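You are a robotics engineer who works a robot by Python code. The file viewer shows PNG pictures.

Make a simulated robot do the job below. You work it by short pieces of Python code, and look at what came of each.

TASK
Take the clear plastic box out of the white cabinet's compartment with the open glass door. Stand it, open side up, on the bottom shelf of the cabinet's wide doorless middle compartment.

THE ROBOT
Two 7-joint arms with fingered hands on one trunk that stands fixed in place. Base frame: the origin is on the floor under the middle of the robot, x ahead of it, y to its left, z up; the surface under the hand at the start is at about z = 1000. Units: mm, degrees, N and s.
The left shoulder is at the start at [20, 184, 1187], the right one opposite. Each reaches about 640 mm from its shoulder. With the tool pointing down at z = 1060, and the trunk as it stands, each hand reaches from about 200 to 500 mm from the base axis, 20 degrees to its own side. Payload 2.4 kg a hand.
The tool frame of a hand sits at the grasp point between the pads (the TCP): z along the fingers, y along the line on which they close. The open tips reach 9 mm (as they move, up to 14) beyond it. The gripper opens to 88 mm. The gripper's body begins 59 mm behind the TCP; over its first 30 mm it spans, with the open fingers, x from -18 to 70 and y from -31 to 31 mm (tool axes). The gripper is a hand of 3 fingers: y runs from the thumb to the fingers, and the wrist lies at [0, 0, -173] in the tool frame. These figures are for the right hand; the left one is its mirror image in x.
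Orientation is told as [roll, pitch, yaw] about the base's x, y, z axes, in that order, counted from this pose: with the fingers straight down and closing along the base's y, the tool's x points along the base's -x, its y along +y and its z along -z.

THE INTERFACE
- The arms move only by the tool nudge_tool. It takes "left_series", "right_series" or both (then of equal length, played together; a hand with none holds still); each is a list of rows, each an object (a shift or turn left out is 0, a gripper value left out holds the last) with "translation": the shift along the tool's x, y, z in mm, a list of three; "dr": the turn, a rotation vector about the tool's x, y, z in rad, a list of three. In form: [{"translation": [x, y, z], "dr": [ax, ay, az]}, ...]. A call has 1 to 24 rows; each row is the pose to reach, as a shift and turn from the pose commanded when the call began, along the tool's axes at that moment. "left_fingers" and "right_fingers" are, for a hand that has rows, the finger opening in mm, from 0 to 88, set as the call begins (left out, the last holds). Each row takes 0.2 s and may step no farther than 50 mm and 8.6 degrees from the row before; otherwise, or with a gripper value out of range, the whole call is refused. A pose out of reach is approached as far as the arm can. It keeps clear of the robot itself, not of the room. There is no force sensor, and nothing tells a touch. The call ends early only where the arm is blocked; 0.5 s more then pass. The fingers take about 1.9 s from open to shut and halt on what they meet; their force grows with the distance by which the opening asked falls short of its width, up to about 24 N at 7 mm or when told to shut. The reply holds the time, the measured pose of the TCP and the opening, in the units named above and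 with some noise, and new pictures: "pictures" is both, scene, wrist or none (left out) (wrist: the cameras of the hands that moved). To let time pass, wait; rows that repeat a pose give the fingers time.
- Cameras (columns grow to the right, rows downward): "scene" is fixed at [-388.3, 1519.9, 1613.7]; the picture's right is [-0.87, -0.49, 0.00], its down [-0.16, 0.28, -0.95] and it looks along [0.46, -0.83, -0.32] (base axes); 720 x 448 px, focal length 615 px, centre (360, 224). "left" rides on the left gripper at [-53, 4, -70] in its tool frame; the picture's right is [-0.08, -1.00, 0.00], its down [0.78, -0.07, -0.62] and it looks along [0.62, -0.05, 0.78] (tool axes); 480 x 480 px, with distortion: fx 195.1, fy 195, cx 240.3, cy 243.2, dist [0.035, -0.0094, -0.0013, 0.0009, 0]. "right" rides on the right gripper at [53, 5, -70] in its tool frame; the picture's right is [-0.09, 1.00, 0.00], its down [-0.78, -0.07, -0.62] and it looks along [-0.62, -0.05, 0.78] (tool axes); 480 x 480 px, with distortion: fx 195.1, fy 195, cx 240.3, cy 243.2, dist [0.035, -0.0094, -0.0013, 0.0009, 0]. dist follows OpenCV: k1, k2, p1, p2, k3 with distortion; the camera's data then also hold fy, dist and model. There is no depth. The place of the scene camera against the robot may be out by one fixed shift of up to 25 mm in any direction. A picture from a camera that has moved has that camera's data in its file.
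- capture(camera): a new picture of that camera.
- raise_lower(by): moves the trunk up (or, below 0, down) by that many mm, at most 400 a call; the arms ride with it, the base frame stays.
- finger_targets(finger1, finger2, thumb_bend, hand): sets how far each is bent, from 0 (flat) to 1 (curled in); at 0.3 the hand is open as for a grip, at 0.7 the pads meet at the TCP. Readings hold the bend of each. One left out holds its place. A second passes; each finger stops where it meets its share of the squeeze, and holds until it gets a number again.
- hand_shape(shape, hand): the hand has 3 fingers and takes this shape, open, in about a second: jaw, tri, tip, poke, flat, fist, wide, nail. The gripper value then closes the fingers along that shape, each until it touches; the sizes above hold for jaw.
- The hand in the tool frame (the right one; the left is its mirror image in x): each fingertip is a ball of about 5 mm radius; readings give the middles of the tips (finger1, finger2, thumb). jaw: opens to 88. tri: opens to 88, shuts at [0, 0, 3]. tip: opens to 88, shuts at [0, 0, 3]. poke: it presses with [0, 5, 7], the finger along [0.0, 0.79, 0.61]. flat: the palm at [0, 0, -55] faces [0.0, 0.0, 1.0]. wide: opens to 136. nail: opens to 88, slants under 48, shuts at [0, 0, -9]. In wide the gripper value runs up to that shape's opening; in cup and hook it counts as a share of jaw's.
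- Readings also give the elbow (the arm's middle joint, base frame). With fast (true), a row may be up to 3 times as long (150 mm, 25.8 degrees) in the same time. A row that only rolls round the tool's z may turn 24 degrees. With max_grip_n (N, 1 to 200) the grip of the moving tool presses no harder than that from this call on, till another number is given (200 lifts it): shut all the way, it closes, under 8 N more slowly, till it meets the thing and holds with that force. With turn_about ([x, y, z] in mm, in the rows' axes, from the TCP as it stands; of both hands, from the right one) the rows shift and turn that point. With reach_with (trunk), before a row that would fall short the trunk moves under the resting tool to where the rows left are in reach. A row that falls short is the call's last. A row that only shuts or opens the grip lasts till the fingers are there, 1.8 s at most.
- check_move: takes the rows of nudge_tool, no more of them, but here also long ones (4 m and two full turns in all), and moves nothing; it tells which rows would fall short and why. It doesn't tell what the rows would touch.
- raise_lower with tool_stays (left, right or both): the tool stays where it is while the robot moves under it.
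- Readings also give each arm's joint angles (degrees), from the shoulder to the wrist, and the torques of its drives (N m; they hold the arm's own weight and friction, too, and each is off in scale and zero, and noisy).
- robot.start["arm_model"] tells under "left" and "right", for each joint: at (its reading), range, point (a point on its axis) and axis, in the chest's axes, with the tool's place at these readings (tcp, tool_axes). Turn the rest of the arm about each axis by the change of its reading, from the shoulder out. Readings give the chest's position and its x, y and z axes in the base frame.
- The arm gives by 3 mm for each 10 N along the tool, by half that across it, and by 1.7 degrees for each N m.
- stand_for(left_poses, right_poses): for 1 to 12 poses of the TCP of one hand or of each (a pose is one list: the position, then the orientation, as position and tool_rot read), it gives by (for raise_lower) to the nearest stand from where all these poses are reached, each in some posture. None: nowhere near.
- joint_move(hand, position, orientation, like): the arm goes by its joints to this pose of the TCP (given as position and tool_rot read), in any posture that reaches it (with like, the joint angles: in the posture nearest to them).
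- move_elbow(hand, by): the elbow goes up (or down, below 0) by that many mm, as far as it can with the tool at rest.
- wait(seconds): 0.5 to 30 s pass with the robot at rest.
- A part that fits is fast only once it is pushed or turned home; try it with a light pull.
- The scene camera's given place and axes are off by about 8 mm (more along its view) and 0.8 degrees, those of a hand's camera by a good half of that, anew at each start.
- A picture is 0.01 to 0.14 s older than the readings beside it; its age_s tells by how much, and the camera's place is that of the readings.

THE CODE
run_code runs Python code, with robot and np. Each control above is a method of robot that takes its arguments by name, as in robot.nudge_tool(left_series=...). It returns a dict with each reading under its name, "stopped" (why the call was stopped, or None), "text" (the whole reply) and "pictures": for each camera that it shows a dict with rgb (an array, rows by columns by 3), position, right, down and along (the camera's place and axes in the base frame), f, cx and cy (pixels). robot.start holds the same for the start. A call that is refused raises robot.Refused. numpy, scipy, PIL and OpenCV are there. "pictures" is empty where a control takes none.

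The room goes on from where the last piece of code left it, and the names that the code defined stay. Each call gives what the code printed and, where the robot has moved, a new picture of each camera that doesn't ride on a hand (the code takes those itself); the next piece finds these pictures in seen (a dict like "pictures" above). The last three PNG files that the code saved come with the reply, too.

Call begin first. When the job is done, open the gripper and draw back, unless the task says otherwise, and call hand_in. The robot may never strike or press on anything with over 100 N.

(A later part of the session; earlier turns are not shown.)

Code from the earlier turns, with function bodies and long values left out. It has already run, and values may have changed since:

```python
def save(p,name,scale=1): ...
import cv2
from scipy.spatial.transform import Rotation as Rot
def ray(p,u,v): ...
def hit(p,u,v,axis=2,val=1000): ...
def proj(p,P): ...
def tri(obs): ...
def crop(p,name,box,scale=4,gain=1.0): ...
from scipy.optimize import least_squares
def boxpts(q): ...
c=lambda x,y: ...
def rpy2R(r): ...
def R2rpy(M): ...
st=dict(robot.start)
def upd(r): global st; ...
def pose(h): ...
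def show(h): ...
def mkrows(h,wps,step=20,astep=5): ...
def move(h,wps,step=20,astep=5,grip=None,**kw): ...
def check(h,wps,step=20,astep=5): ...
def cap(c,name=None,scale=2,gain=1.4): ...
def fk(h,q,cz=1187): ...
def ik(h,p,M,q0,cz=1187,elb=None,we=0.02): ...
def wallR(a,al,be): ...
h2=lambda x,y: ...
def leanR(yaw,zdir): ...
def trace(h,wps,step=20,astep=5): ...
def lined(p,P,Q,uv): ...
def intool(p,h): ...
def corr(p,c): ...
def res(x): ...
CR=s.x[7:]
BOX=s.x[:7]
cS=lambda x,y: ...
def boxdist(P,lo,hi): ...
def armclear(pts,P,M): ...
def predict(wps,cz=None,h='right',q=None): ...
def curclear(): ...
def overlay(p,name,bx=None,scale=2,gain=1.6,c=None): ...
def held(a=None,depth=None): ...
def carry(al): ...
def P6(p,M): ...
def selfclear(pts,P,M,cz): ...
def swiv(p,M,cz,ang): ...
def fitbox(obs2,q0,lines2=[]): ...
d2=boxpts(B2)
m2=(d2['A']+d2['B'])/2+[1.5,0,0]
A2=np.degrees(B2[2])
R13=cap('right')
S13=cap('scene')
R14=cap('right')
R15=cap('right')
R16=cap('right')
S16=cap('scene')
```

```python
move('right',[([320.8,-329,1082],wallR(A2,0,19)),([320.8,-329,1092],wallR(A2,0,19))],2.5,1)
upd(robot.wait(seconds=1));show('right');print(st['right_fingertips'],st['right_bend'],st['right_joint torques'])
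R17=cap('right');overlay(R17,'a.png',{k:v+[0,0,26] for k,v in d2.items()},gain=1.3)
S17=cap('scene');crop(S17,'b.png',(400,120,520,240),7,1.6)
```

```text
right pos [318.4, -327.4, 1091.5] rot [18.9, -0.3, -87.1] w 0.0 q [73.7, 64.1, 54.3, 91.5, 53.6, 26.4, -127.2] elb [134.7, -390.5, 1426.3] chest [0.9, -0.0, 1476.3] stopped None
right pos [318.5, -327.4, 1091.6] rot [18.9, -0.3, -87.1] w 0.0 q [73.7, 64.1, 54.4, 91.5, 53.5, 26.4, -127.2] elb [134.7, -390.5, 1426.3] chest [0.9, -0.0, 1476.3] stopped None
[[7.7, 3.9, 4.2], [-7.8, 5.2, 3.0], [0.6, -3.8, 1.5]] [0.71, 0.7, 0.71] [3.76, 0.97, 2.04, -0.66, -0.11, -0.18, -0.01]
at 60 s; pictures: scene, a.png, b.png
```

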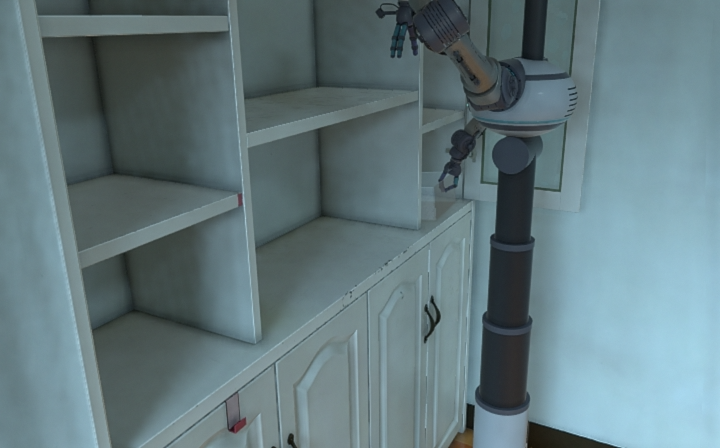

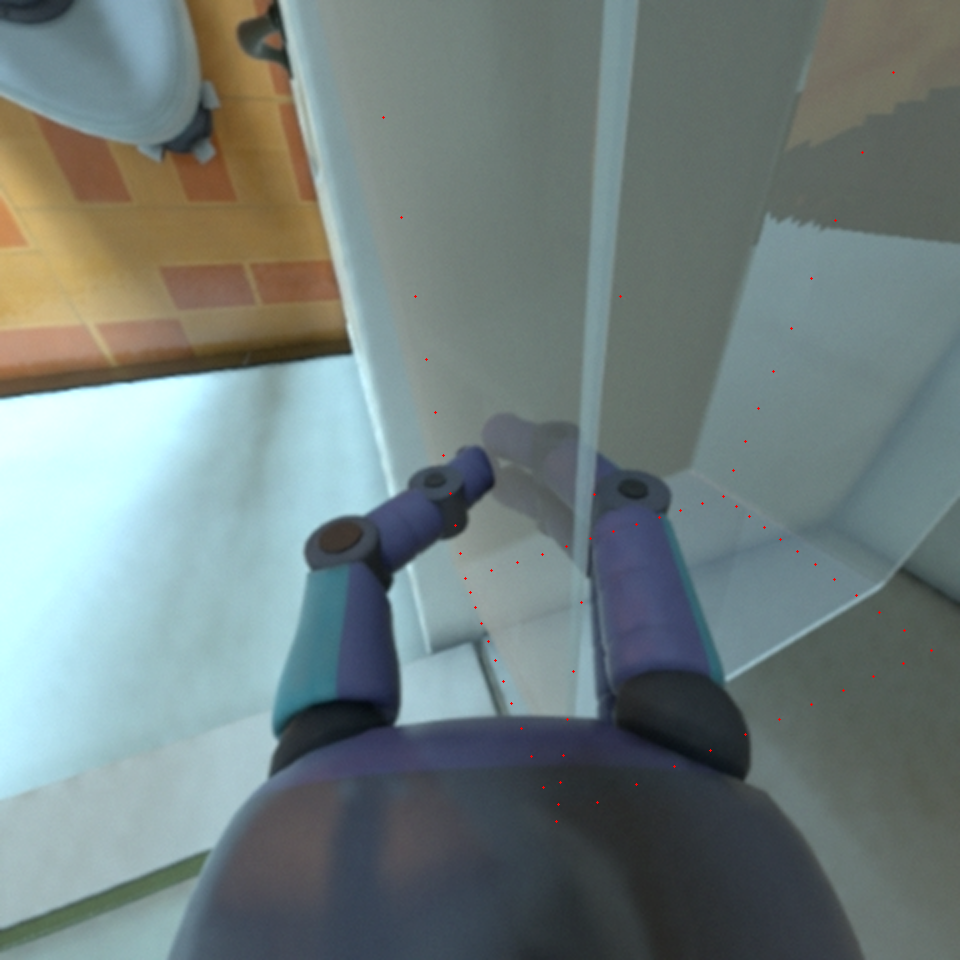

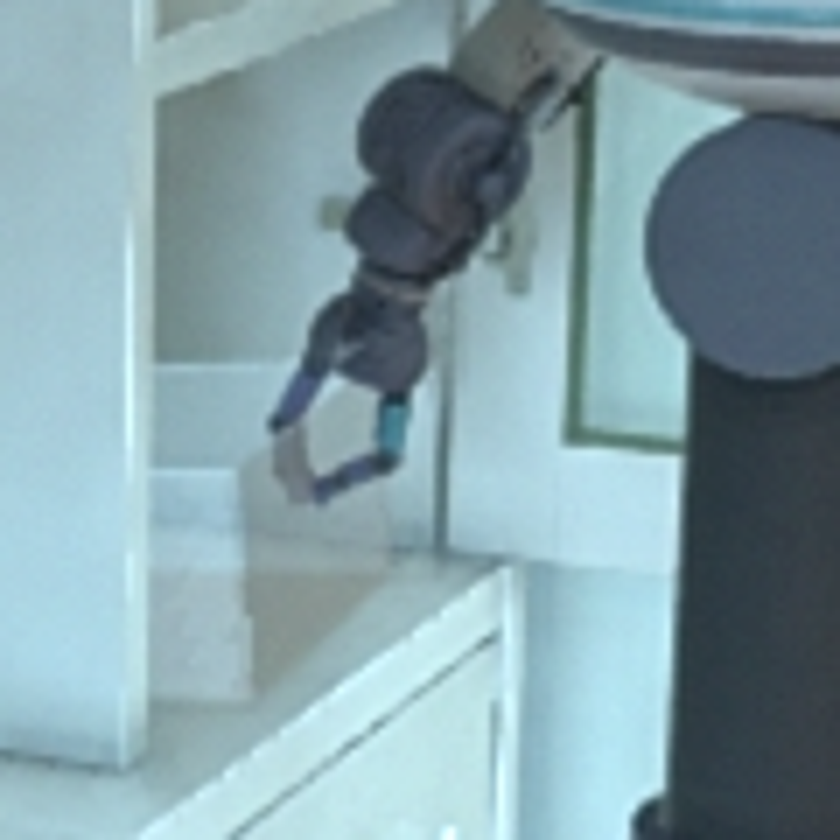

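```python
Lb,Wb,Hb=BOX[3:6]
LOC=dict(A=[0,-Lb/2,0],B=[0,Lb/2,0],C=[Wb,Lb/2,0],D=[Wb,-Lb/2,0])
for k in 'ABCD': LOC[k+'t']=[LOC[k][0],LOC[k][1],Hb]
def box6(x):
    Mx=Rot.from_euler('xyz',x[3:6],degrees=True).as_matrix();return {k:x[:3]+Mx@np.array(v) for k,v in LOC.items()}
def fit6(pts,lns,x0,h='right',P=None):
    def f(x):
        dd=box6(x)
        cc=lambda p:corr(p,CR) if 'dist' in p and p.get('_h','right')=='right' else p
        return np.concatenate([proj(cc(p),dd[k])[0]-uv for p,k,uv in pts]+[[lined(cc(p),dd[a],dd[b],uv) for p,a,b,uv in lns]])
    s=least_squares(f,np.array(x0,float));print('pose',s.x,'res',s.fun);dd=box6(s.x)
    print({k:dd[k].round().tolist() for k in 'ABCD'})
    if P is not None:
        Mx=Rot.from_euler('xyz',s.x[3:6],degrees=True).as_matrix();print('TCP in box',Mx.T@(P-s.x[:3]))
    return s.x
x0=[318,-329,1010,0,3,3]
x15=fit6([(R15,'D',h2(760,513))],[(R15,'At','Bt',h2(575,20)),(R15,'At','Bt',h2(553,600)),(R15,'C','D',h2(945,110)),(R15,'At','Dt',h2(760,772)),(R15,'At','Dt',h2(950,713)),(R15,'A','B',h2(393,20)),(R15,'A','B',h2(440,350))],x0,P=np.array([321,-329.2,1065]))
x16=fit6([(R16,'D',h2(733,497)),(R16,'Dt',h2(942,660))],[(R16,'At','Bt',h2(636,20)),(R16,'At','Bt',h2(578,600)),(R16,'C','D',h2(915,50)),(R16,'At','Dt',h2(755,740)),(R16,'A','B',h2(378,20)),(R16,'A','B',h2(425,350))],x0,P=np.array([322.3,-329.5,1076.4]))
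x17=fit6([(R17,'D',h2(692,467)),(R17,'Dt',h2(884,587))],[(R17,'At','Bt',h2(603,20)),(R17,'At','Bt',h2(573,600)),(R17,'C','D',h2(822,20)),(R17,'At','Dt',h2(730,679)),(R17,'Ct','Dt',h2(955,502)),(R17,'A','B',h2(385,280)),(R17,'A','B',h2(325,30))],x0,P=pose('right')[0])
overlay(R17,'a.png',box6(x17),gain=1.3)
```

```text
pose [ 318.6 -327.  1003.    -1.3    0.6    2.8] res [-0.1 -0.1 -0.1  0.2 -0.1 -0.1 -0.1  0.3 -0.5]
{'A': [324.0, -438.0, 1005.0], 'B': [313.0, -216.0, 1001.0], 'C': [482.0, -207.0, 999.0], 'D': [493.0, -430.0, 1004.0]}
TCP in box [ 1.6 -3.6 61.9]
pose [ 318.5 -329.8 1014.8    0.3    3.5    3.7] res [-0.9  1.2  0.7 -0.5 -0.6  1.1  0.3  0.6  1.8 -1.8]
{'A': [326.0, -441.0, 1014.0], 'B': [311.0, -218.0, 1015.0], 'C': [480.0, -208.0, 1005.0], 'D': [494.0, -430.0, 1004.0]}
TCP in box [-0.   0.4 61.7]
pose [ 312.2 -328.8 1020.5    0.2    5.5    5. ] res [ 0.1  0.4  0.  -0.2 -0.2  0.3 -0.2  0.4  0.5 -0.3  0.4]
{'A': [322.0, -440.0, 1020.0], 'B': [302.0, -218.0, 1021.0], 'C': [470.0, -203.0, 1005.0], 'D': [489.0, -425.0, 1004.0]}
TCP in box [-0.5  1.1 71.4]
at 60 s; pictures: a.png
```

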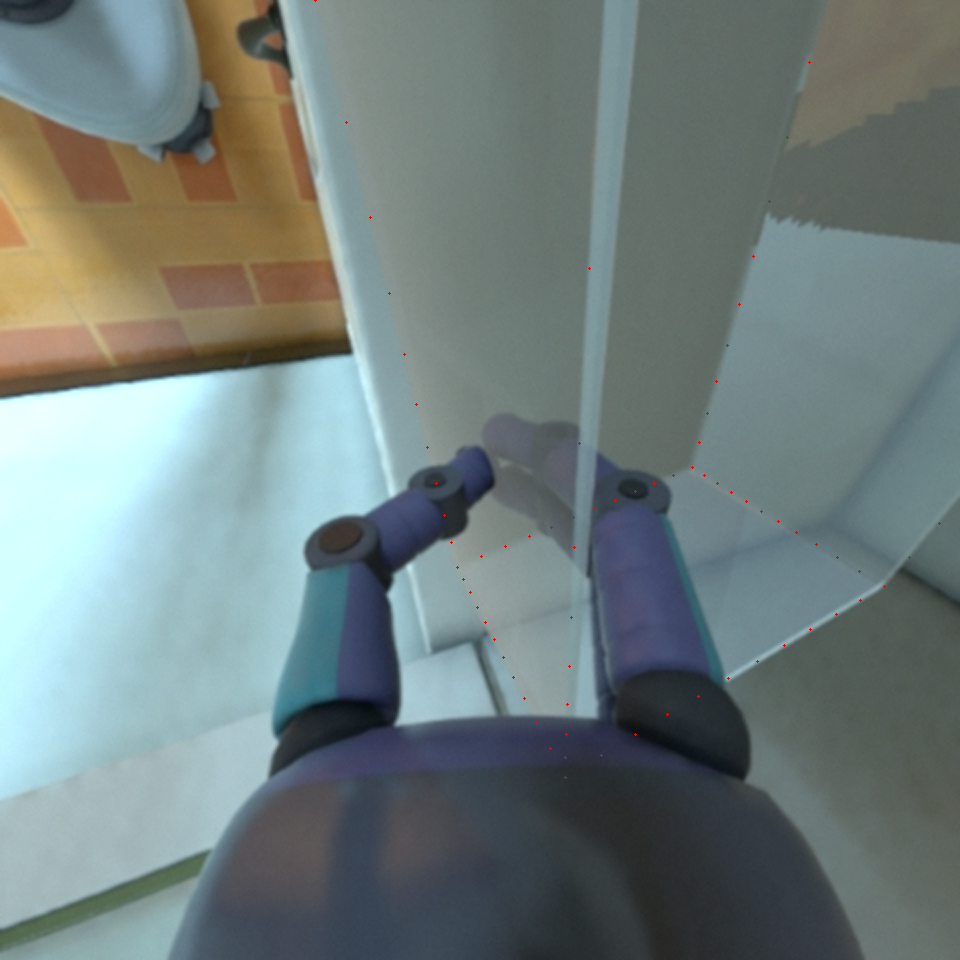

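```python
T=[]
for i in range(4):
    upd(robot.wait(seconds=0.7));T.append(st['right_joint torques'])
print(np.round(np.mean(T,0),2).tolist())
R18=cap('right');overlay(R18,'a.png',box6(x17),gain=1.3)
move('right',[([320,-329,1074],wallR(A2,0,16))],2.5,1)
T=[]
for i in range(3):
    upd(robot.wait(seconds=0.5));T.append(st['right_joint torques'])
print(np.round(np.mean(T,0),2).tolist(),st['right_fingertips'])
R19=cap('right');overlay(R19,'c.png',d2,gain=1.3)
```

```text
[3.79, 1.04, 2.01, -0.62, -0.11, -0.19, -0.02]
right pos [321.4, -330.2, 1076.0] rot [16.3, 0.3, -87.2] w 0.0 q [71.5, 59.5, 53.8, 84.2, 63.6, 24.3, -134.8] elb [151.4, -381.7, 1420.2] chest [-0.2, 0.2, 1475.8] stopped None
[3.15, 0.93, 1.28, -0.6, -0.05, -0.1, -0.02] [[7.4, 2.5, 3.6], [-8.0, 4.2, 2.7], [0.1, -5.0, 1.6]]
at 67 s; pictures: scene, a.png, c.png
```

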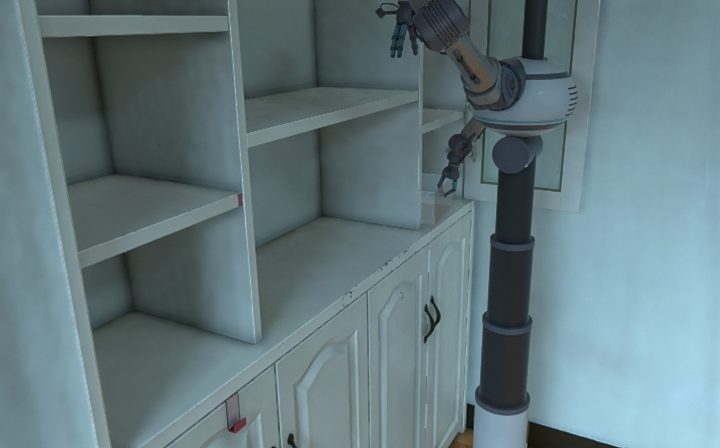

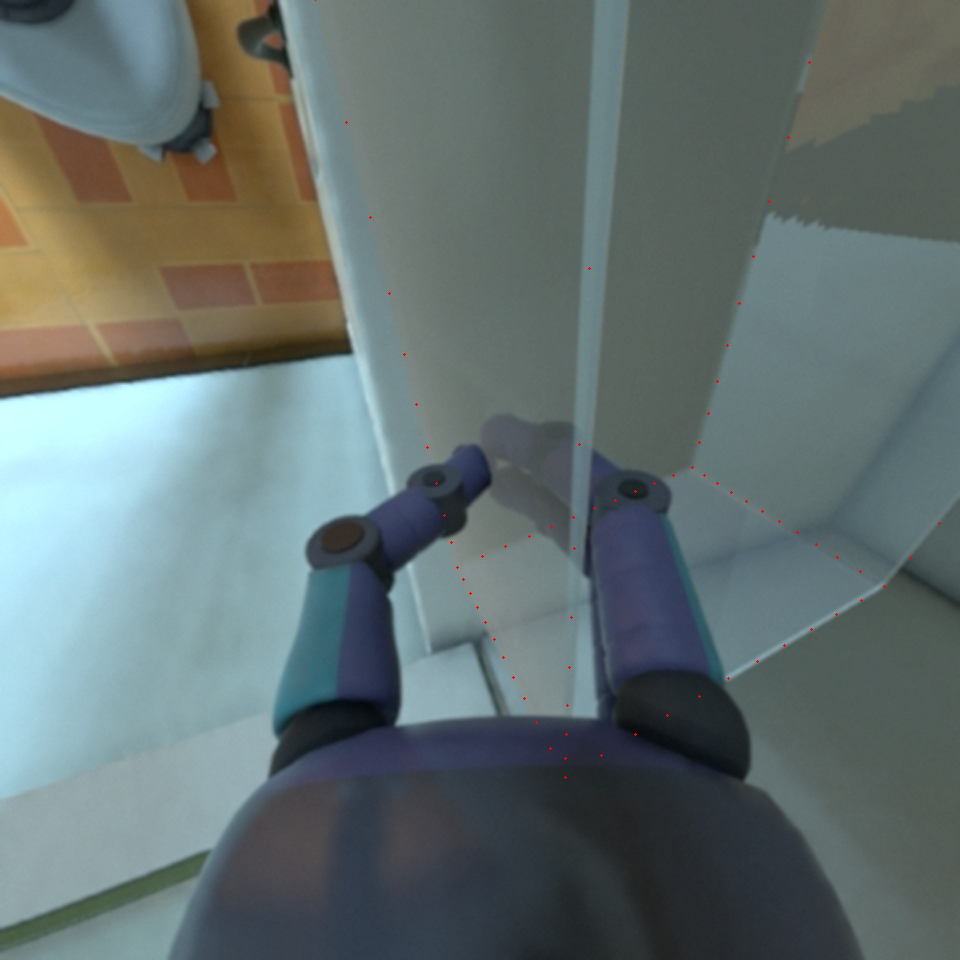

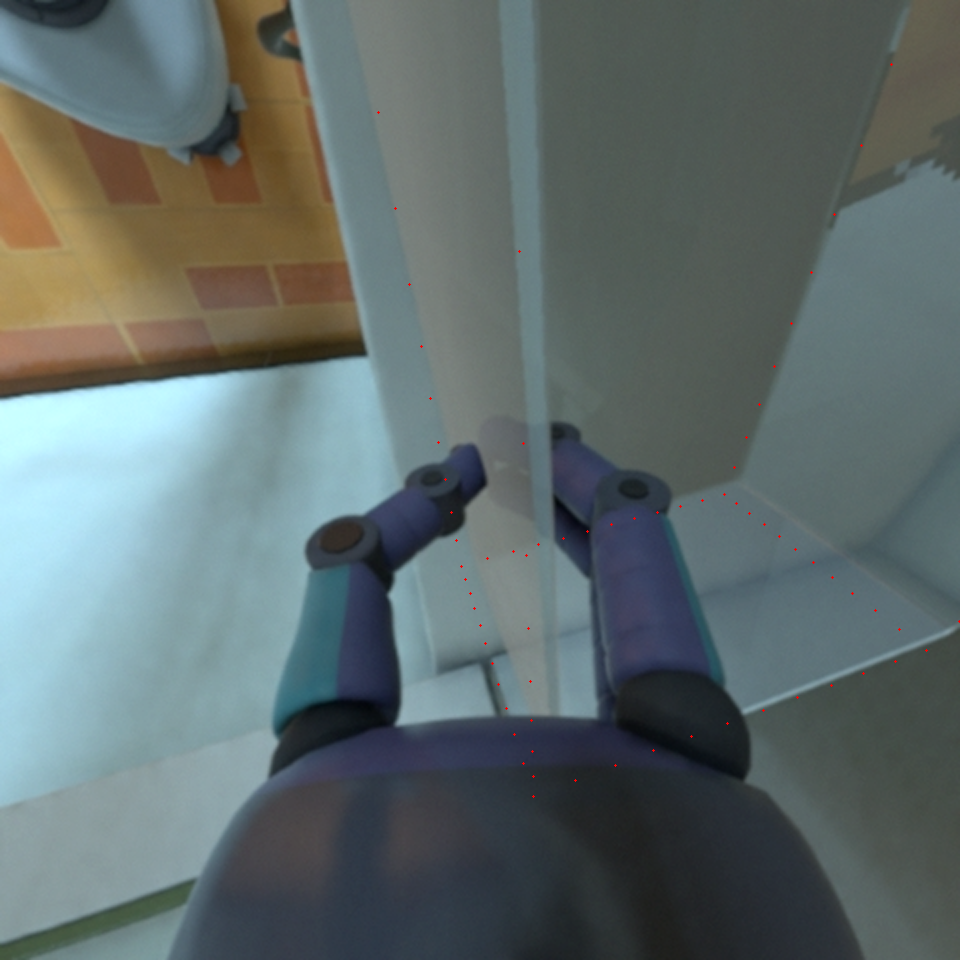

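```python
def gripto(h,w,wait=0.6,**kw):
    r=upd(robot.nudge_tool(**{h+'_series':[dict(translation=[0,0,0],dr=[0,0,0])],h+'_fingers':w},**kw))
    if wait: upd(robot.wait(seconds=wait))
    print(h,'w',st[h+'_grip_width'],st[h+'_fingertips'],st[h+'_bend'])
x19=fit6([(R19,'D',h2(739,481)),(R19,'Dt',h2(955,630))],[(R19,'At','Bt',h2(499,20)),(R19,'At','Bt',h2(543,600)),(R19,'C','D',h2(905,20)),(R19,'At','Dt',h2(745,712)),(R19,'A','B',h2(352,20)),(R19,'A','B',h2(415,300))],x0,P=pose('right')[0])
gripto('right',30)
A3=90+x19[5];pm=x19[:2]+[1.3,0]
move('right',[([pm[0],pm[1],1061],wallR(A3,0,11))],4,1.5)
gripto('right',0,1.5,max_grip_n=200)
R20=cap('right');overlay(R20,'a.png',box6(x19),gain=1.3)
```

```text
pose [ 320.8 -330.2 1002.9    0.     0.1    6.2] res [ 0.5 -0.6 -0.2  0.5 -0.2  0.3 -0.7 -0.1  0.3 -0.4]
{'A': [333.0, -441.0, 1003.0], 'B': [309.0, -219.0, 1003.0], 'C': [477.0, -201.0, 1003.0], 'D': [501.0, -423.0, 1003.0]}
TCP in box [ 0.5 -0.1 73.1]
right w 30.6 [[8.4, 20.0, 3.0], [-8.1, 19.7, 2.8], [0.4, -21.0, 3.0]] [0.56, 0.57, 0.56]
right pos [323.8, -331.2, 1059.4] rot [10.8, -0.1, -84.0] w 30.6 q [71.1, 53.9, 51.4, 75.7, 82.6, 25.3, -153.4] elb [166.1, -363.5, 1411.2] chest [0.1, 0.3, 1475.7] stopped None
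right w 1.9 [[8.2, 3.1, 3.0], [-8.2, 3.5, 3.0], [0.4, -4.5, 1.5]] [0.71, 0.71, 0.69]
at 74 s; pictures: scene, a.png
```

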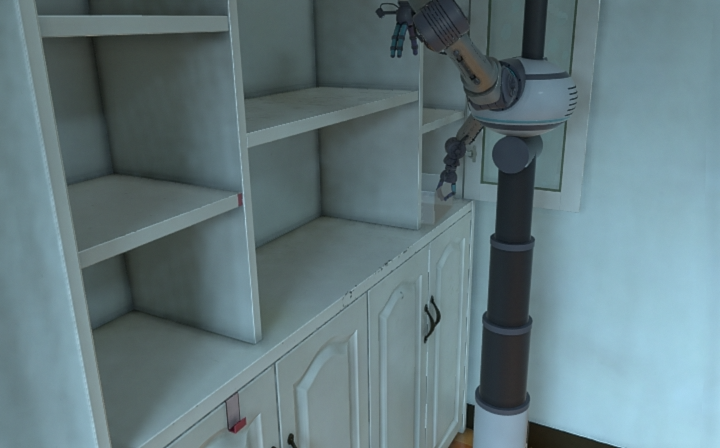

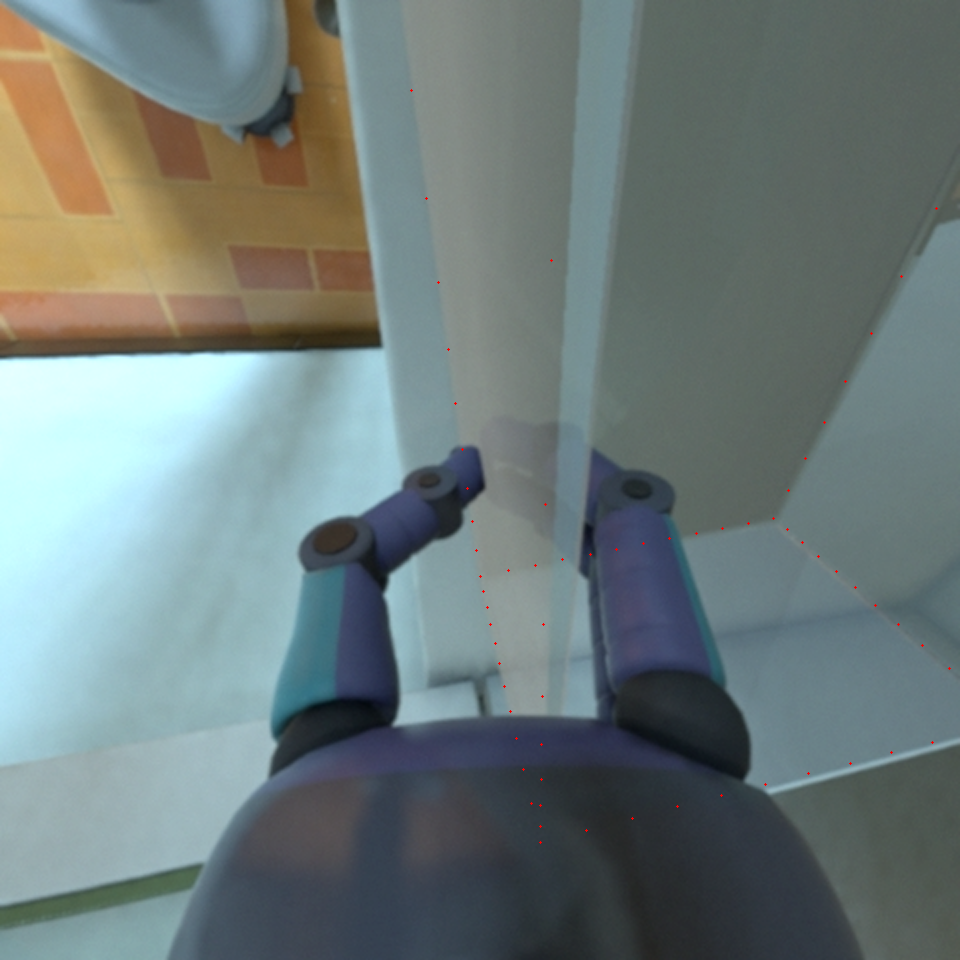

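```python
P=pose('right')[0]
move('right',[([P[0],P[1],1071],wallR(A3,0,14))],2,1)
upd(robot.wait(seconds=0.7));print(st['right_fingertips'],st['right_joint torques'],st['right_grip_width']);P21=pose('right')[0]
R21=cap('right','a.png',2,1.3)
move('right',[([P[0],P[1],1082],wallR(A3,0,16))],2,1)
upd(robot.wait(seconds=0.7));print(st['right_fingertips'],st['right_joint torques'],st['right_grip_width']);P22=pose('right')[0]
R22=cap('right','c.png',2,1.3)
```

```text
right pos [321.1, -330.2, 1073.0] rot [13.7, 0.1, -83.7] w 1.9 q [73.7, 57.6, 50.5, 82.1, 72.8, 24.1, -145.0] elb [154.2, -374.7, 1420.9] chest [0.2, 0.0, 1475.7] stopped None
[[8.2, 3.1, 3.0], [-8.2, 3.5, 3.0], [0.4, -4.5, 1.5]] [4.41, 1.07, 2.07, -0.84, -0.11, -0.35, -0.01] 1.9
right pos [323.2, -331.5, 1082.1] rot [16.0, -0.2, -83.7] w 1.9 q [74.8, 59.9, 50.9, 84.8, 67.6, 23.6, -141.2] elb [148.7, -380.0, 1426.2] chest [0.3, 0.1, 1475.7] stopped None
[[8.2, 3.1, 3.0], [-8.2, 3.5, 3.0], [0.4, -4.5, 1.5]] [4.37, 1.08, 2.11, -0.77, -0.14, -0.36, -0.02] 1.9
at 78 s; pictures: scene, a.png, c.png
```

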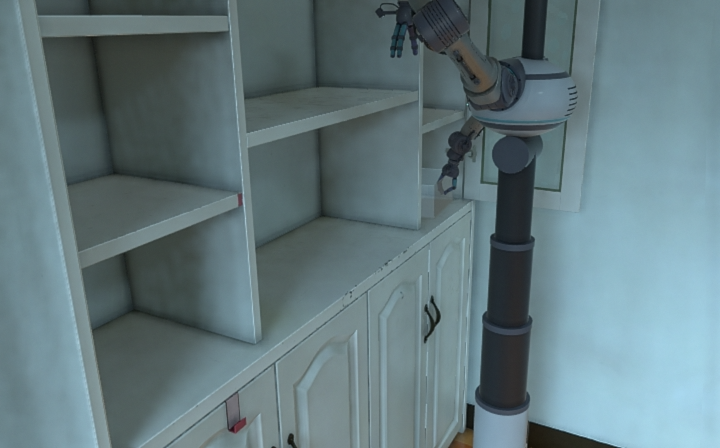

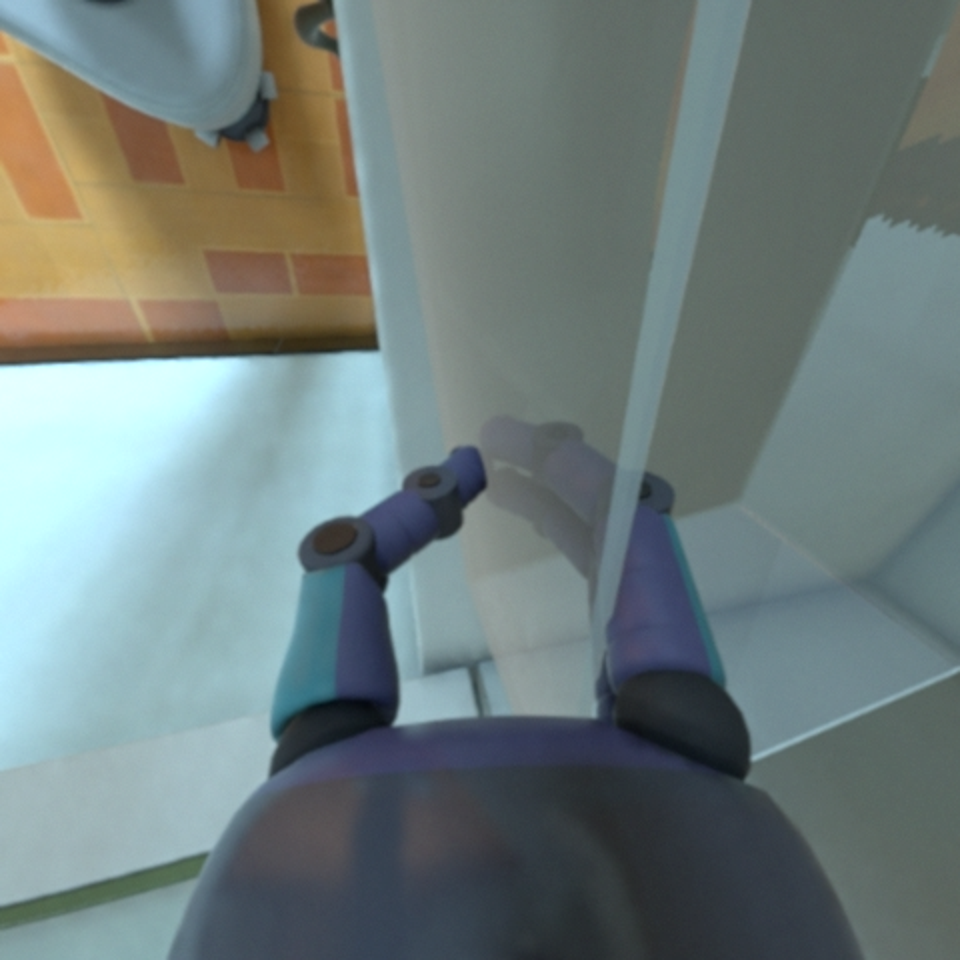

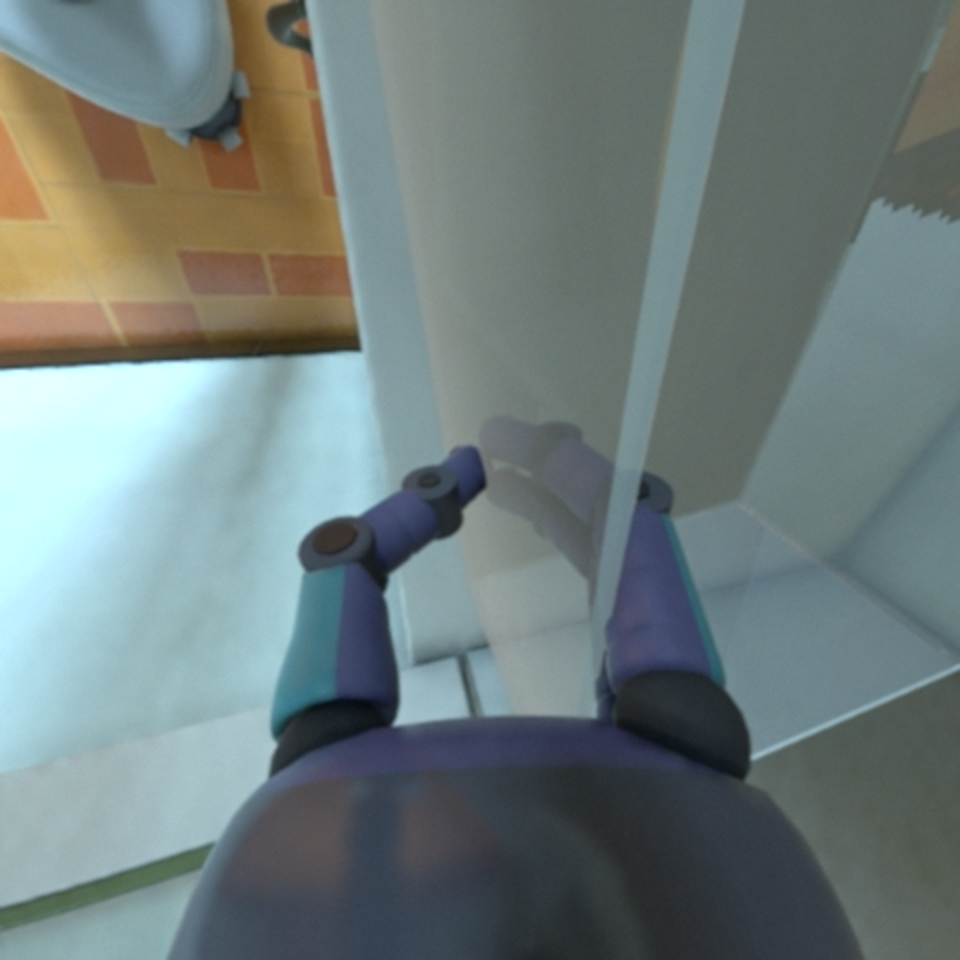

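```python
def fitheld(p,P):
    return fit6([(p,'D',h2(739,501))],[(p,'At','Bt',h2(689,20)),(p,'At','Bt',h2(613,480)),(p,'C','D',h2(938,30)),(p,'At','Dt',h2(755,759)),(p,'At','Dt',h2(955,667)),(p,'A','B',h2(372,20)),(p,'A','B',h2(432,350))],[P[0],P[1],P[2]-57,0,0,5],P=P)
x22=fitheld(R22,P22)
upd(robot.wait(seconds=15))
Ra=cap('right')
P=pose('right')[0]
move('right',[(P+[10,-20,8],None),(P+[0,0,0],None),(P+[15,-20,8],None),(P+[0,0,0],None)],12,1)
upd(robot.wait(seconds=1))
Rb=cap('right','a.png',2,1.3)
def edges(p):
    g=cv2.GaussianBlur(p['rgb'].astype(np.float32).mean(2),(0,0),0.7);out=[]
    for sl in [g[20,320:390],g[150,300:360],g[330:390,430],g[310:370,470]]:
        dd=np.abs(np.gradient(sl));i=int(np.argmax(dd[1:-1]))+1;out.append(round(i+float((dd[i+1]-dd[i-1])/(2*(2*dd[i]-dd[i+1]-dd[i-1]))),1))
    return out
print([edges(p) for p in (R21,R22,Ra,Rb)])
Sx=cap('scene');crop(Sx,'b.png',(400,120,520,240),7,1.6)
```

```text
pose [ 321.2 -331.6 1025.4   -0.1    1.5    6.7] res [ 0.   0.1  0.4 -0.6  0.1  0.8 -0.6 -0.3  0.6]
{'A': [334.0, -442.0, 1026.0], 'B': [308.0, -221.0, 1025.0], 'C': [476.0, -201.0, 1021.0], 'D': [502.0, -423.0, 1021.0]}
TCP in box [ 0.6 -0.2 56.8]
right pos [323.1, -331.1, 1081.1] rot [16.2, -0.1, -83.7] w 1.6 q [76.1, 59.1, 48.3, 84.8, 67.2, 22.4, -139.6] elb [155.5, -379.3, 1427.4] chest [0.2, 0.1, 1475.7] stopped None
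[[50.9, 40.9, 27.1, 29.7], [48.0, 39.3, 26.2, 28.7], [43.4, 36.3, 24.4, 26.5], [40.3, 34.8, 23.0, 24.8]]
at 97 s; pictures: scene, a.png, b.png
```

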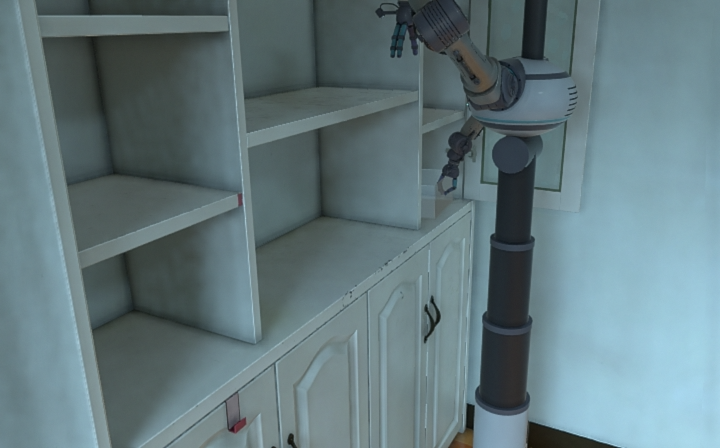

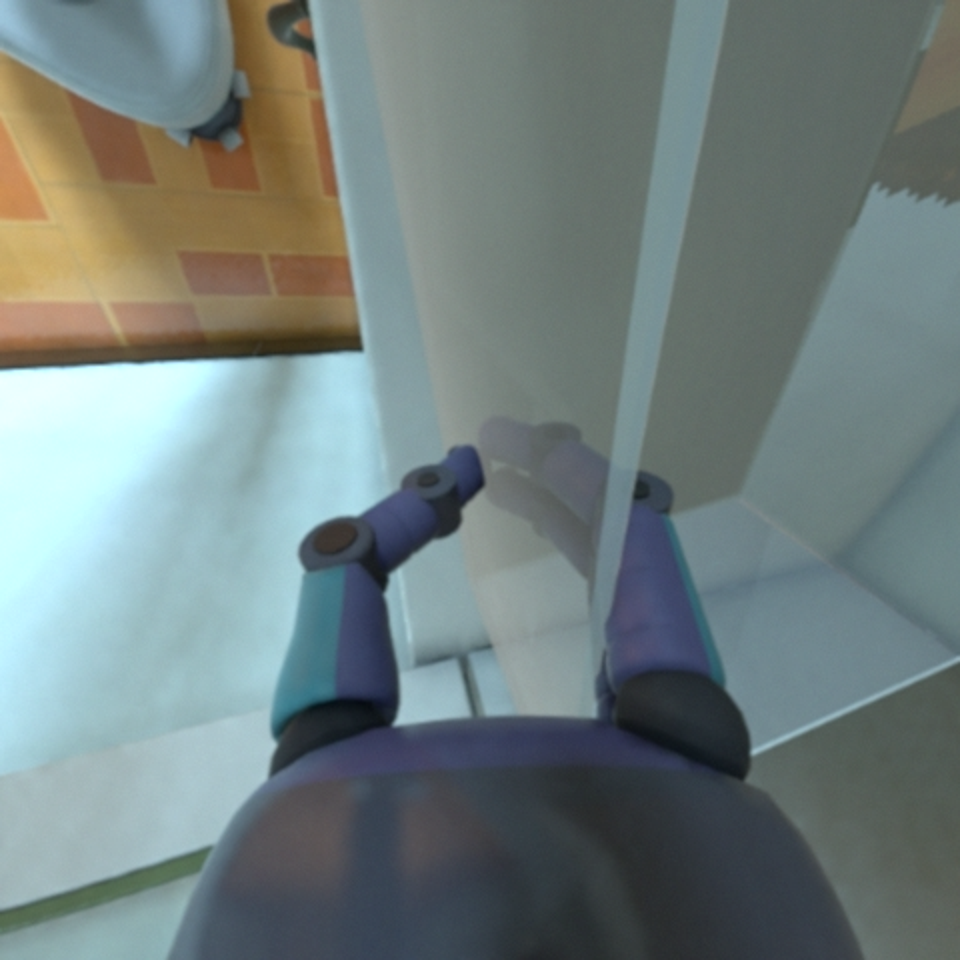

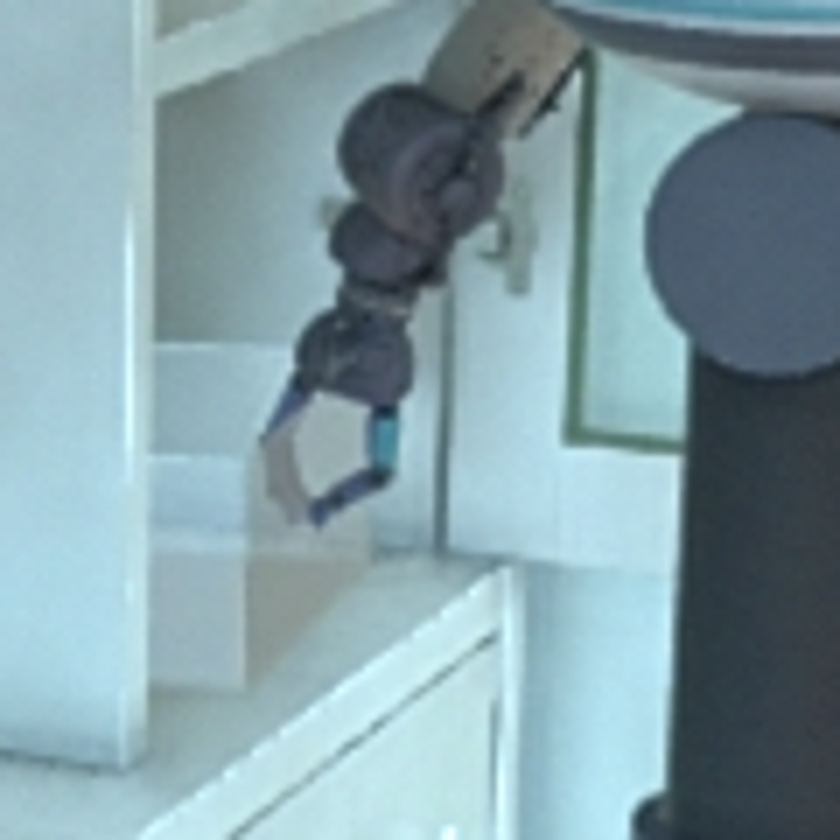

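```python
def rowedge(p,v,u0,u1,sign=0):
    g=cv2.GaussianBlur(p['rgb'].astype(np.float32).mean(2),(0,0),0.7);dd=np.gradient(g[v,u0:u1]);dd=np.abs(dd) if sign==0 else dd*sign
    i=int(np.argmax(dd[1:-1]))+1;return (u0+i+float((dd[i+1]-dd[i-1])/(2*(2*dd[i]-dd[i+1]-dd[i-1]))),v)
def colridge(p,u,v0,v1):
    g=cv2.GaussianBlur(p['rgb'].astype(np.float32).mean(2),(0,0),0.7);dd=g[v0:v1,u];i=int(np.argmax(dd[1:-1]))+1
    return (u,v0+i+float((dd[i+1]-dd[i-1])/(2*(2*dd[i]-dd[i+1]-dd[i-1]))))
for p in (R21,R22,Ra,Rb): print([np.round(x,1).tolist() for x in (rowedge(p,10,300,400,1),rowedge(p,10,300,400,-1),rowedge(p,190,290,350,-1),colridge(p,385,350,400),colridge(p,470,310,360))])
xb=fit6([(Rb,'D',h2(737,496))],[(Rb,'At','Bt',h2(672,20)),(Rb,'At','Bt',h2(608,480)),(Rb,'C','D',h2(930,30)),(Rb,'At','Dt',h2(755,753)),(Rb,'At','Dt',h2(955,660)),(Rb,'A','B',h2(364,20)),(Rb,'A','B',h2(429,350))],x22,P=pose('right')[0])
```

```text
[[346.4, 10.0], [372.9, 10.0], [332.0, 190.0], [385.0, 374.7], [470.0, 337.8]]
[[343.8, 10.0], [370.2, 10.0], [330.3, 190.0], [385.0, 374.0], [470.0, 336.7]]
[[339.1, 10.0], [365.4, 10.0], [328.2, 190.0], [385.0, 372.6], [470.0, 334.6]]
[[336.1, 10.0], [362.2, 10.0], [326.8, 190.0], [385.0, 371.4], [470.0, 332.8]]
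pose [ 320.4 -330.3 1023.3    0.2    1.9    7.4] res [ 0.4  0.3  0.1 -0.2 -0.1  0.8 -0.3 -0.3  0.7]
{'A': [335.0, -441.0, 1023.0], 'B': [306.0, -220.0, 1024.0], 'C': [473.0, -198.0, 1018.0], 'D': [502.0, -419.0, 1017.0]}
TCP in box [ 0.6 -1.  57.8]
at 97 s; pictures: none, as the robot has not moved
```

```python
MC=wallR(89,0,17.5);zc=1075
move('right',[([300,-331,1078],wallR(92,0,17)),([250,-325,zc],MC)],9,1.5)
P23=pose('right')[0];R23=cap('right','a.png',2,1.3)
def boxnow(xref,Pref,Mref):
    P,M=pose('right');dd=box6(xref);return {k:P+M@Mref.T@(v-Pref) for k,v in dd.items()}
REF=(xb,np.array([323.1,-331.1,1081.1]),rpy2R([16.2,-0.1,-83.7]))
bn=boxnow(*REF);print({k:v.round().tolist() for k,v in bn.items()})
overlay(R23,'a.png',bn,gain=1.3)
route=[([157,-320,zc],MC),([157,-165,zc],MC),([157,-18,zc],MC),([220,0,zc],MC),([390,10,zc],MC)]
predict(route);check('right',route,40,8)
S23=cap('scene');crop(S23,'b.png',(380,120,520,260),6,1.5)
```

```text
right pos [251.3, -323.4, 1074.5] rot [17.9, 0.2, -91.3] w 1.6 q [63.8, 71.7, 57.1, 103.1, 29.7, 29.7, -105.1] elb [98.8, -402.6, 1424.2] chest [0.1, 0.1, 1475.7] stopped None
{'A': [250.0, -433.0, 1016.0], 'B': [251.0, -210.0, 1018.0], 'C': [420.0, -211.0, 1017.0], 'D': [419.0, -434.0, 1015.0], 'At': [250.0, -434.0, 1123.0], 'Bt': [251.0, -211.0, 1125.0], 'Ct': [420.0, -212.0, 1124.0], 'Dt': [419.0, -435.0, 1122.0]}
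[ 157 -320 1075] err 0.0 q [ 52.  83.  55. 117.  -0.  34. -85.] elb [  52. -419. 1432.] wr [ 105. -319. 1240.] {'shelf': 201, 'div': 200, 'wall': 58, 'mshelf': 284}
[ 157 -165 1075] err 0.0 q [ 43.  52.  62. 127.   4.  72. -74.] elb [ 126. -358. 1347.] wr [ 105. -164. 1240.] {'shelf': 169, 'div': 170, 'wall': 118, 'mshelf': 232}
[ 157  -18 1075] err 0.0 q [ 37.  17.  72. 112.  14.  90. -71.] elb [ 157. -229. 1283.] wr [ 105.  -17. 1240.] {'shelf': 136, 'div': 142, 'wall': 248, 'mshelf': 176}
[ 220    0 1075] err 0.0 q [ 43.  13.  78. 101.  22.  83. -79.] elb [ 179. -214. 1297.] wr [ 168.    1. 1240.] {'shelf': 114, 'div': 117, 'wall': 263, 'mshelf': 147}
[ 390   10 1075] err 0.0 q [  53.   -3.   91.   48.   42.   60. -114.] elb [ 210. -145. 1333.] wr [ 338.   11. 1240.] {'shelf': 71, 'div': 54, 'wall': 331, 'mshelf': 83}
every row is in reach
right fingertips at the last pose, as now bent (base frame): [[393.0, 17.0, 1073.0], [393.0, 1.0, 1073.0], [385.0, 9.0, 1072.0]]
at 99 s; pictures: scene, a.png, b.png
```

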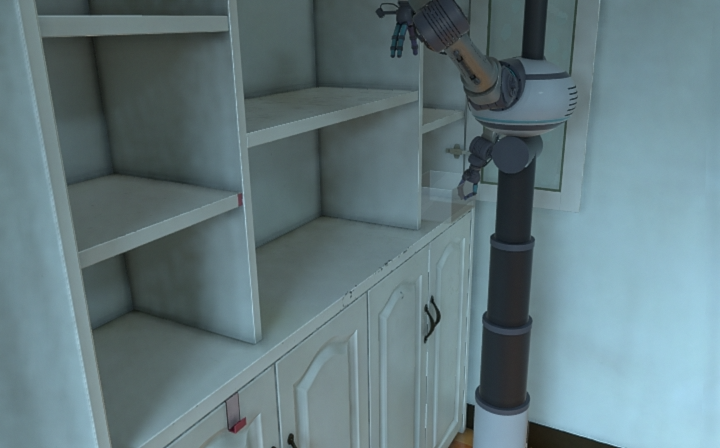

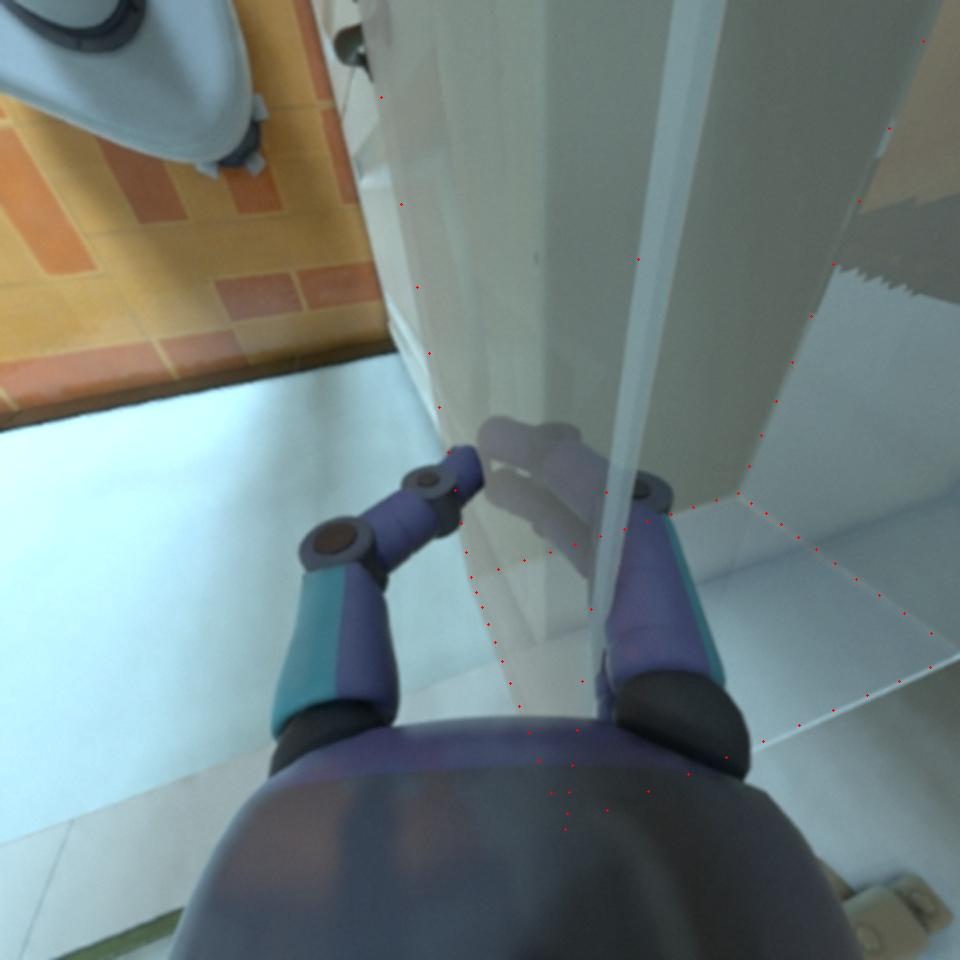

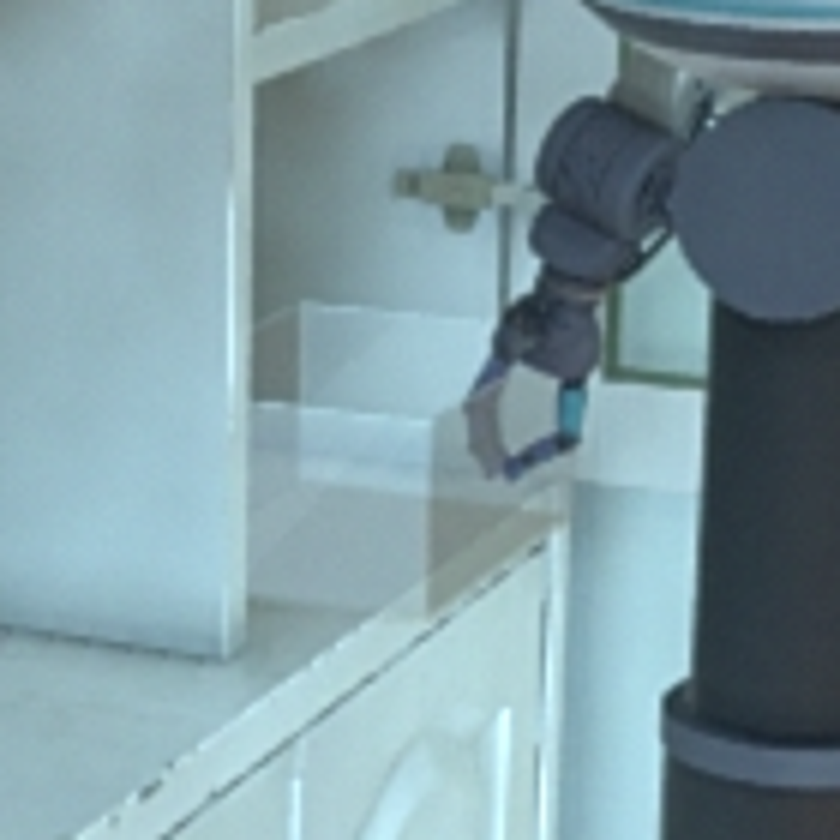

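```python
move('right',[([155,-310,zc],MC)],10,1.5)
R24=cap('right');bn=boxnow(*REF);print({k:v.round().tolist() for k,v in bn.items()})
overlay(R24,'a.png',bn,gain=1.3)
print([np.round(x,1).tolist() for x in (rowedge(R24,10,300,400,1),rowedge(R24,10,300,400,-1),colridge(R24,385,350,400),colridge(R24,470,310,360))])
S24=cap('scene');crop(S24,'b.png',(380,120,520,260),6,1.5)
L24=cap('left');crop(L24,'c.png',(240,0,480,240),4,1.6)
```

```text
right pos [153.9, -313.3, 1076.8] rot [17.3, -0.3, -90.8] w 1.6 q [51.1, 81.8, 55.4, 118.8, -0.7, 36.2, -84.1] elb [56.0, -421.3, 1430.9] chest [-0.1, 0.1, 1475.7] stopped None
{'A': [153.0, -424.0, 1019.0], 'B': [152.0, -201.0, 1019.0], 'C': [321.0, -200.0, 1016.0], 'D': [322.0, -423.0, 1017.0], 'At': [154.0, -424.0, 1126.0], 'Bt': [153.0, -201.0, 1126.0], 'Ct': [322.0, -200.0, 1124.0], 'Dt': [323.0, -423.0, 1124.0]}
[[375.3, 10.0], [371.3, 10.0], [385.0, 369.4], [470.0, 330.1]]
at 101 s; pictures: scene, a.png, b.png, c.png
```

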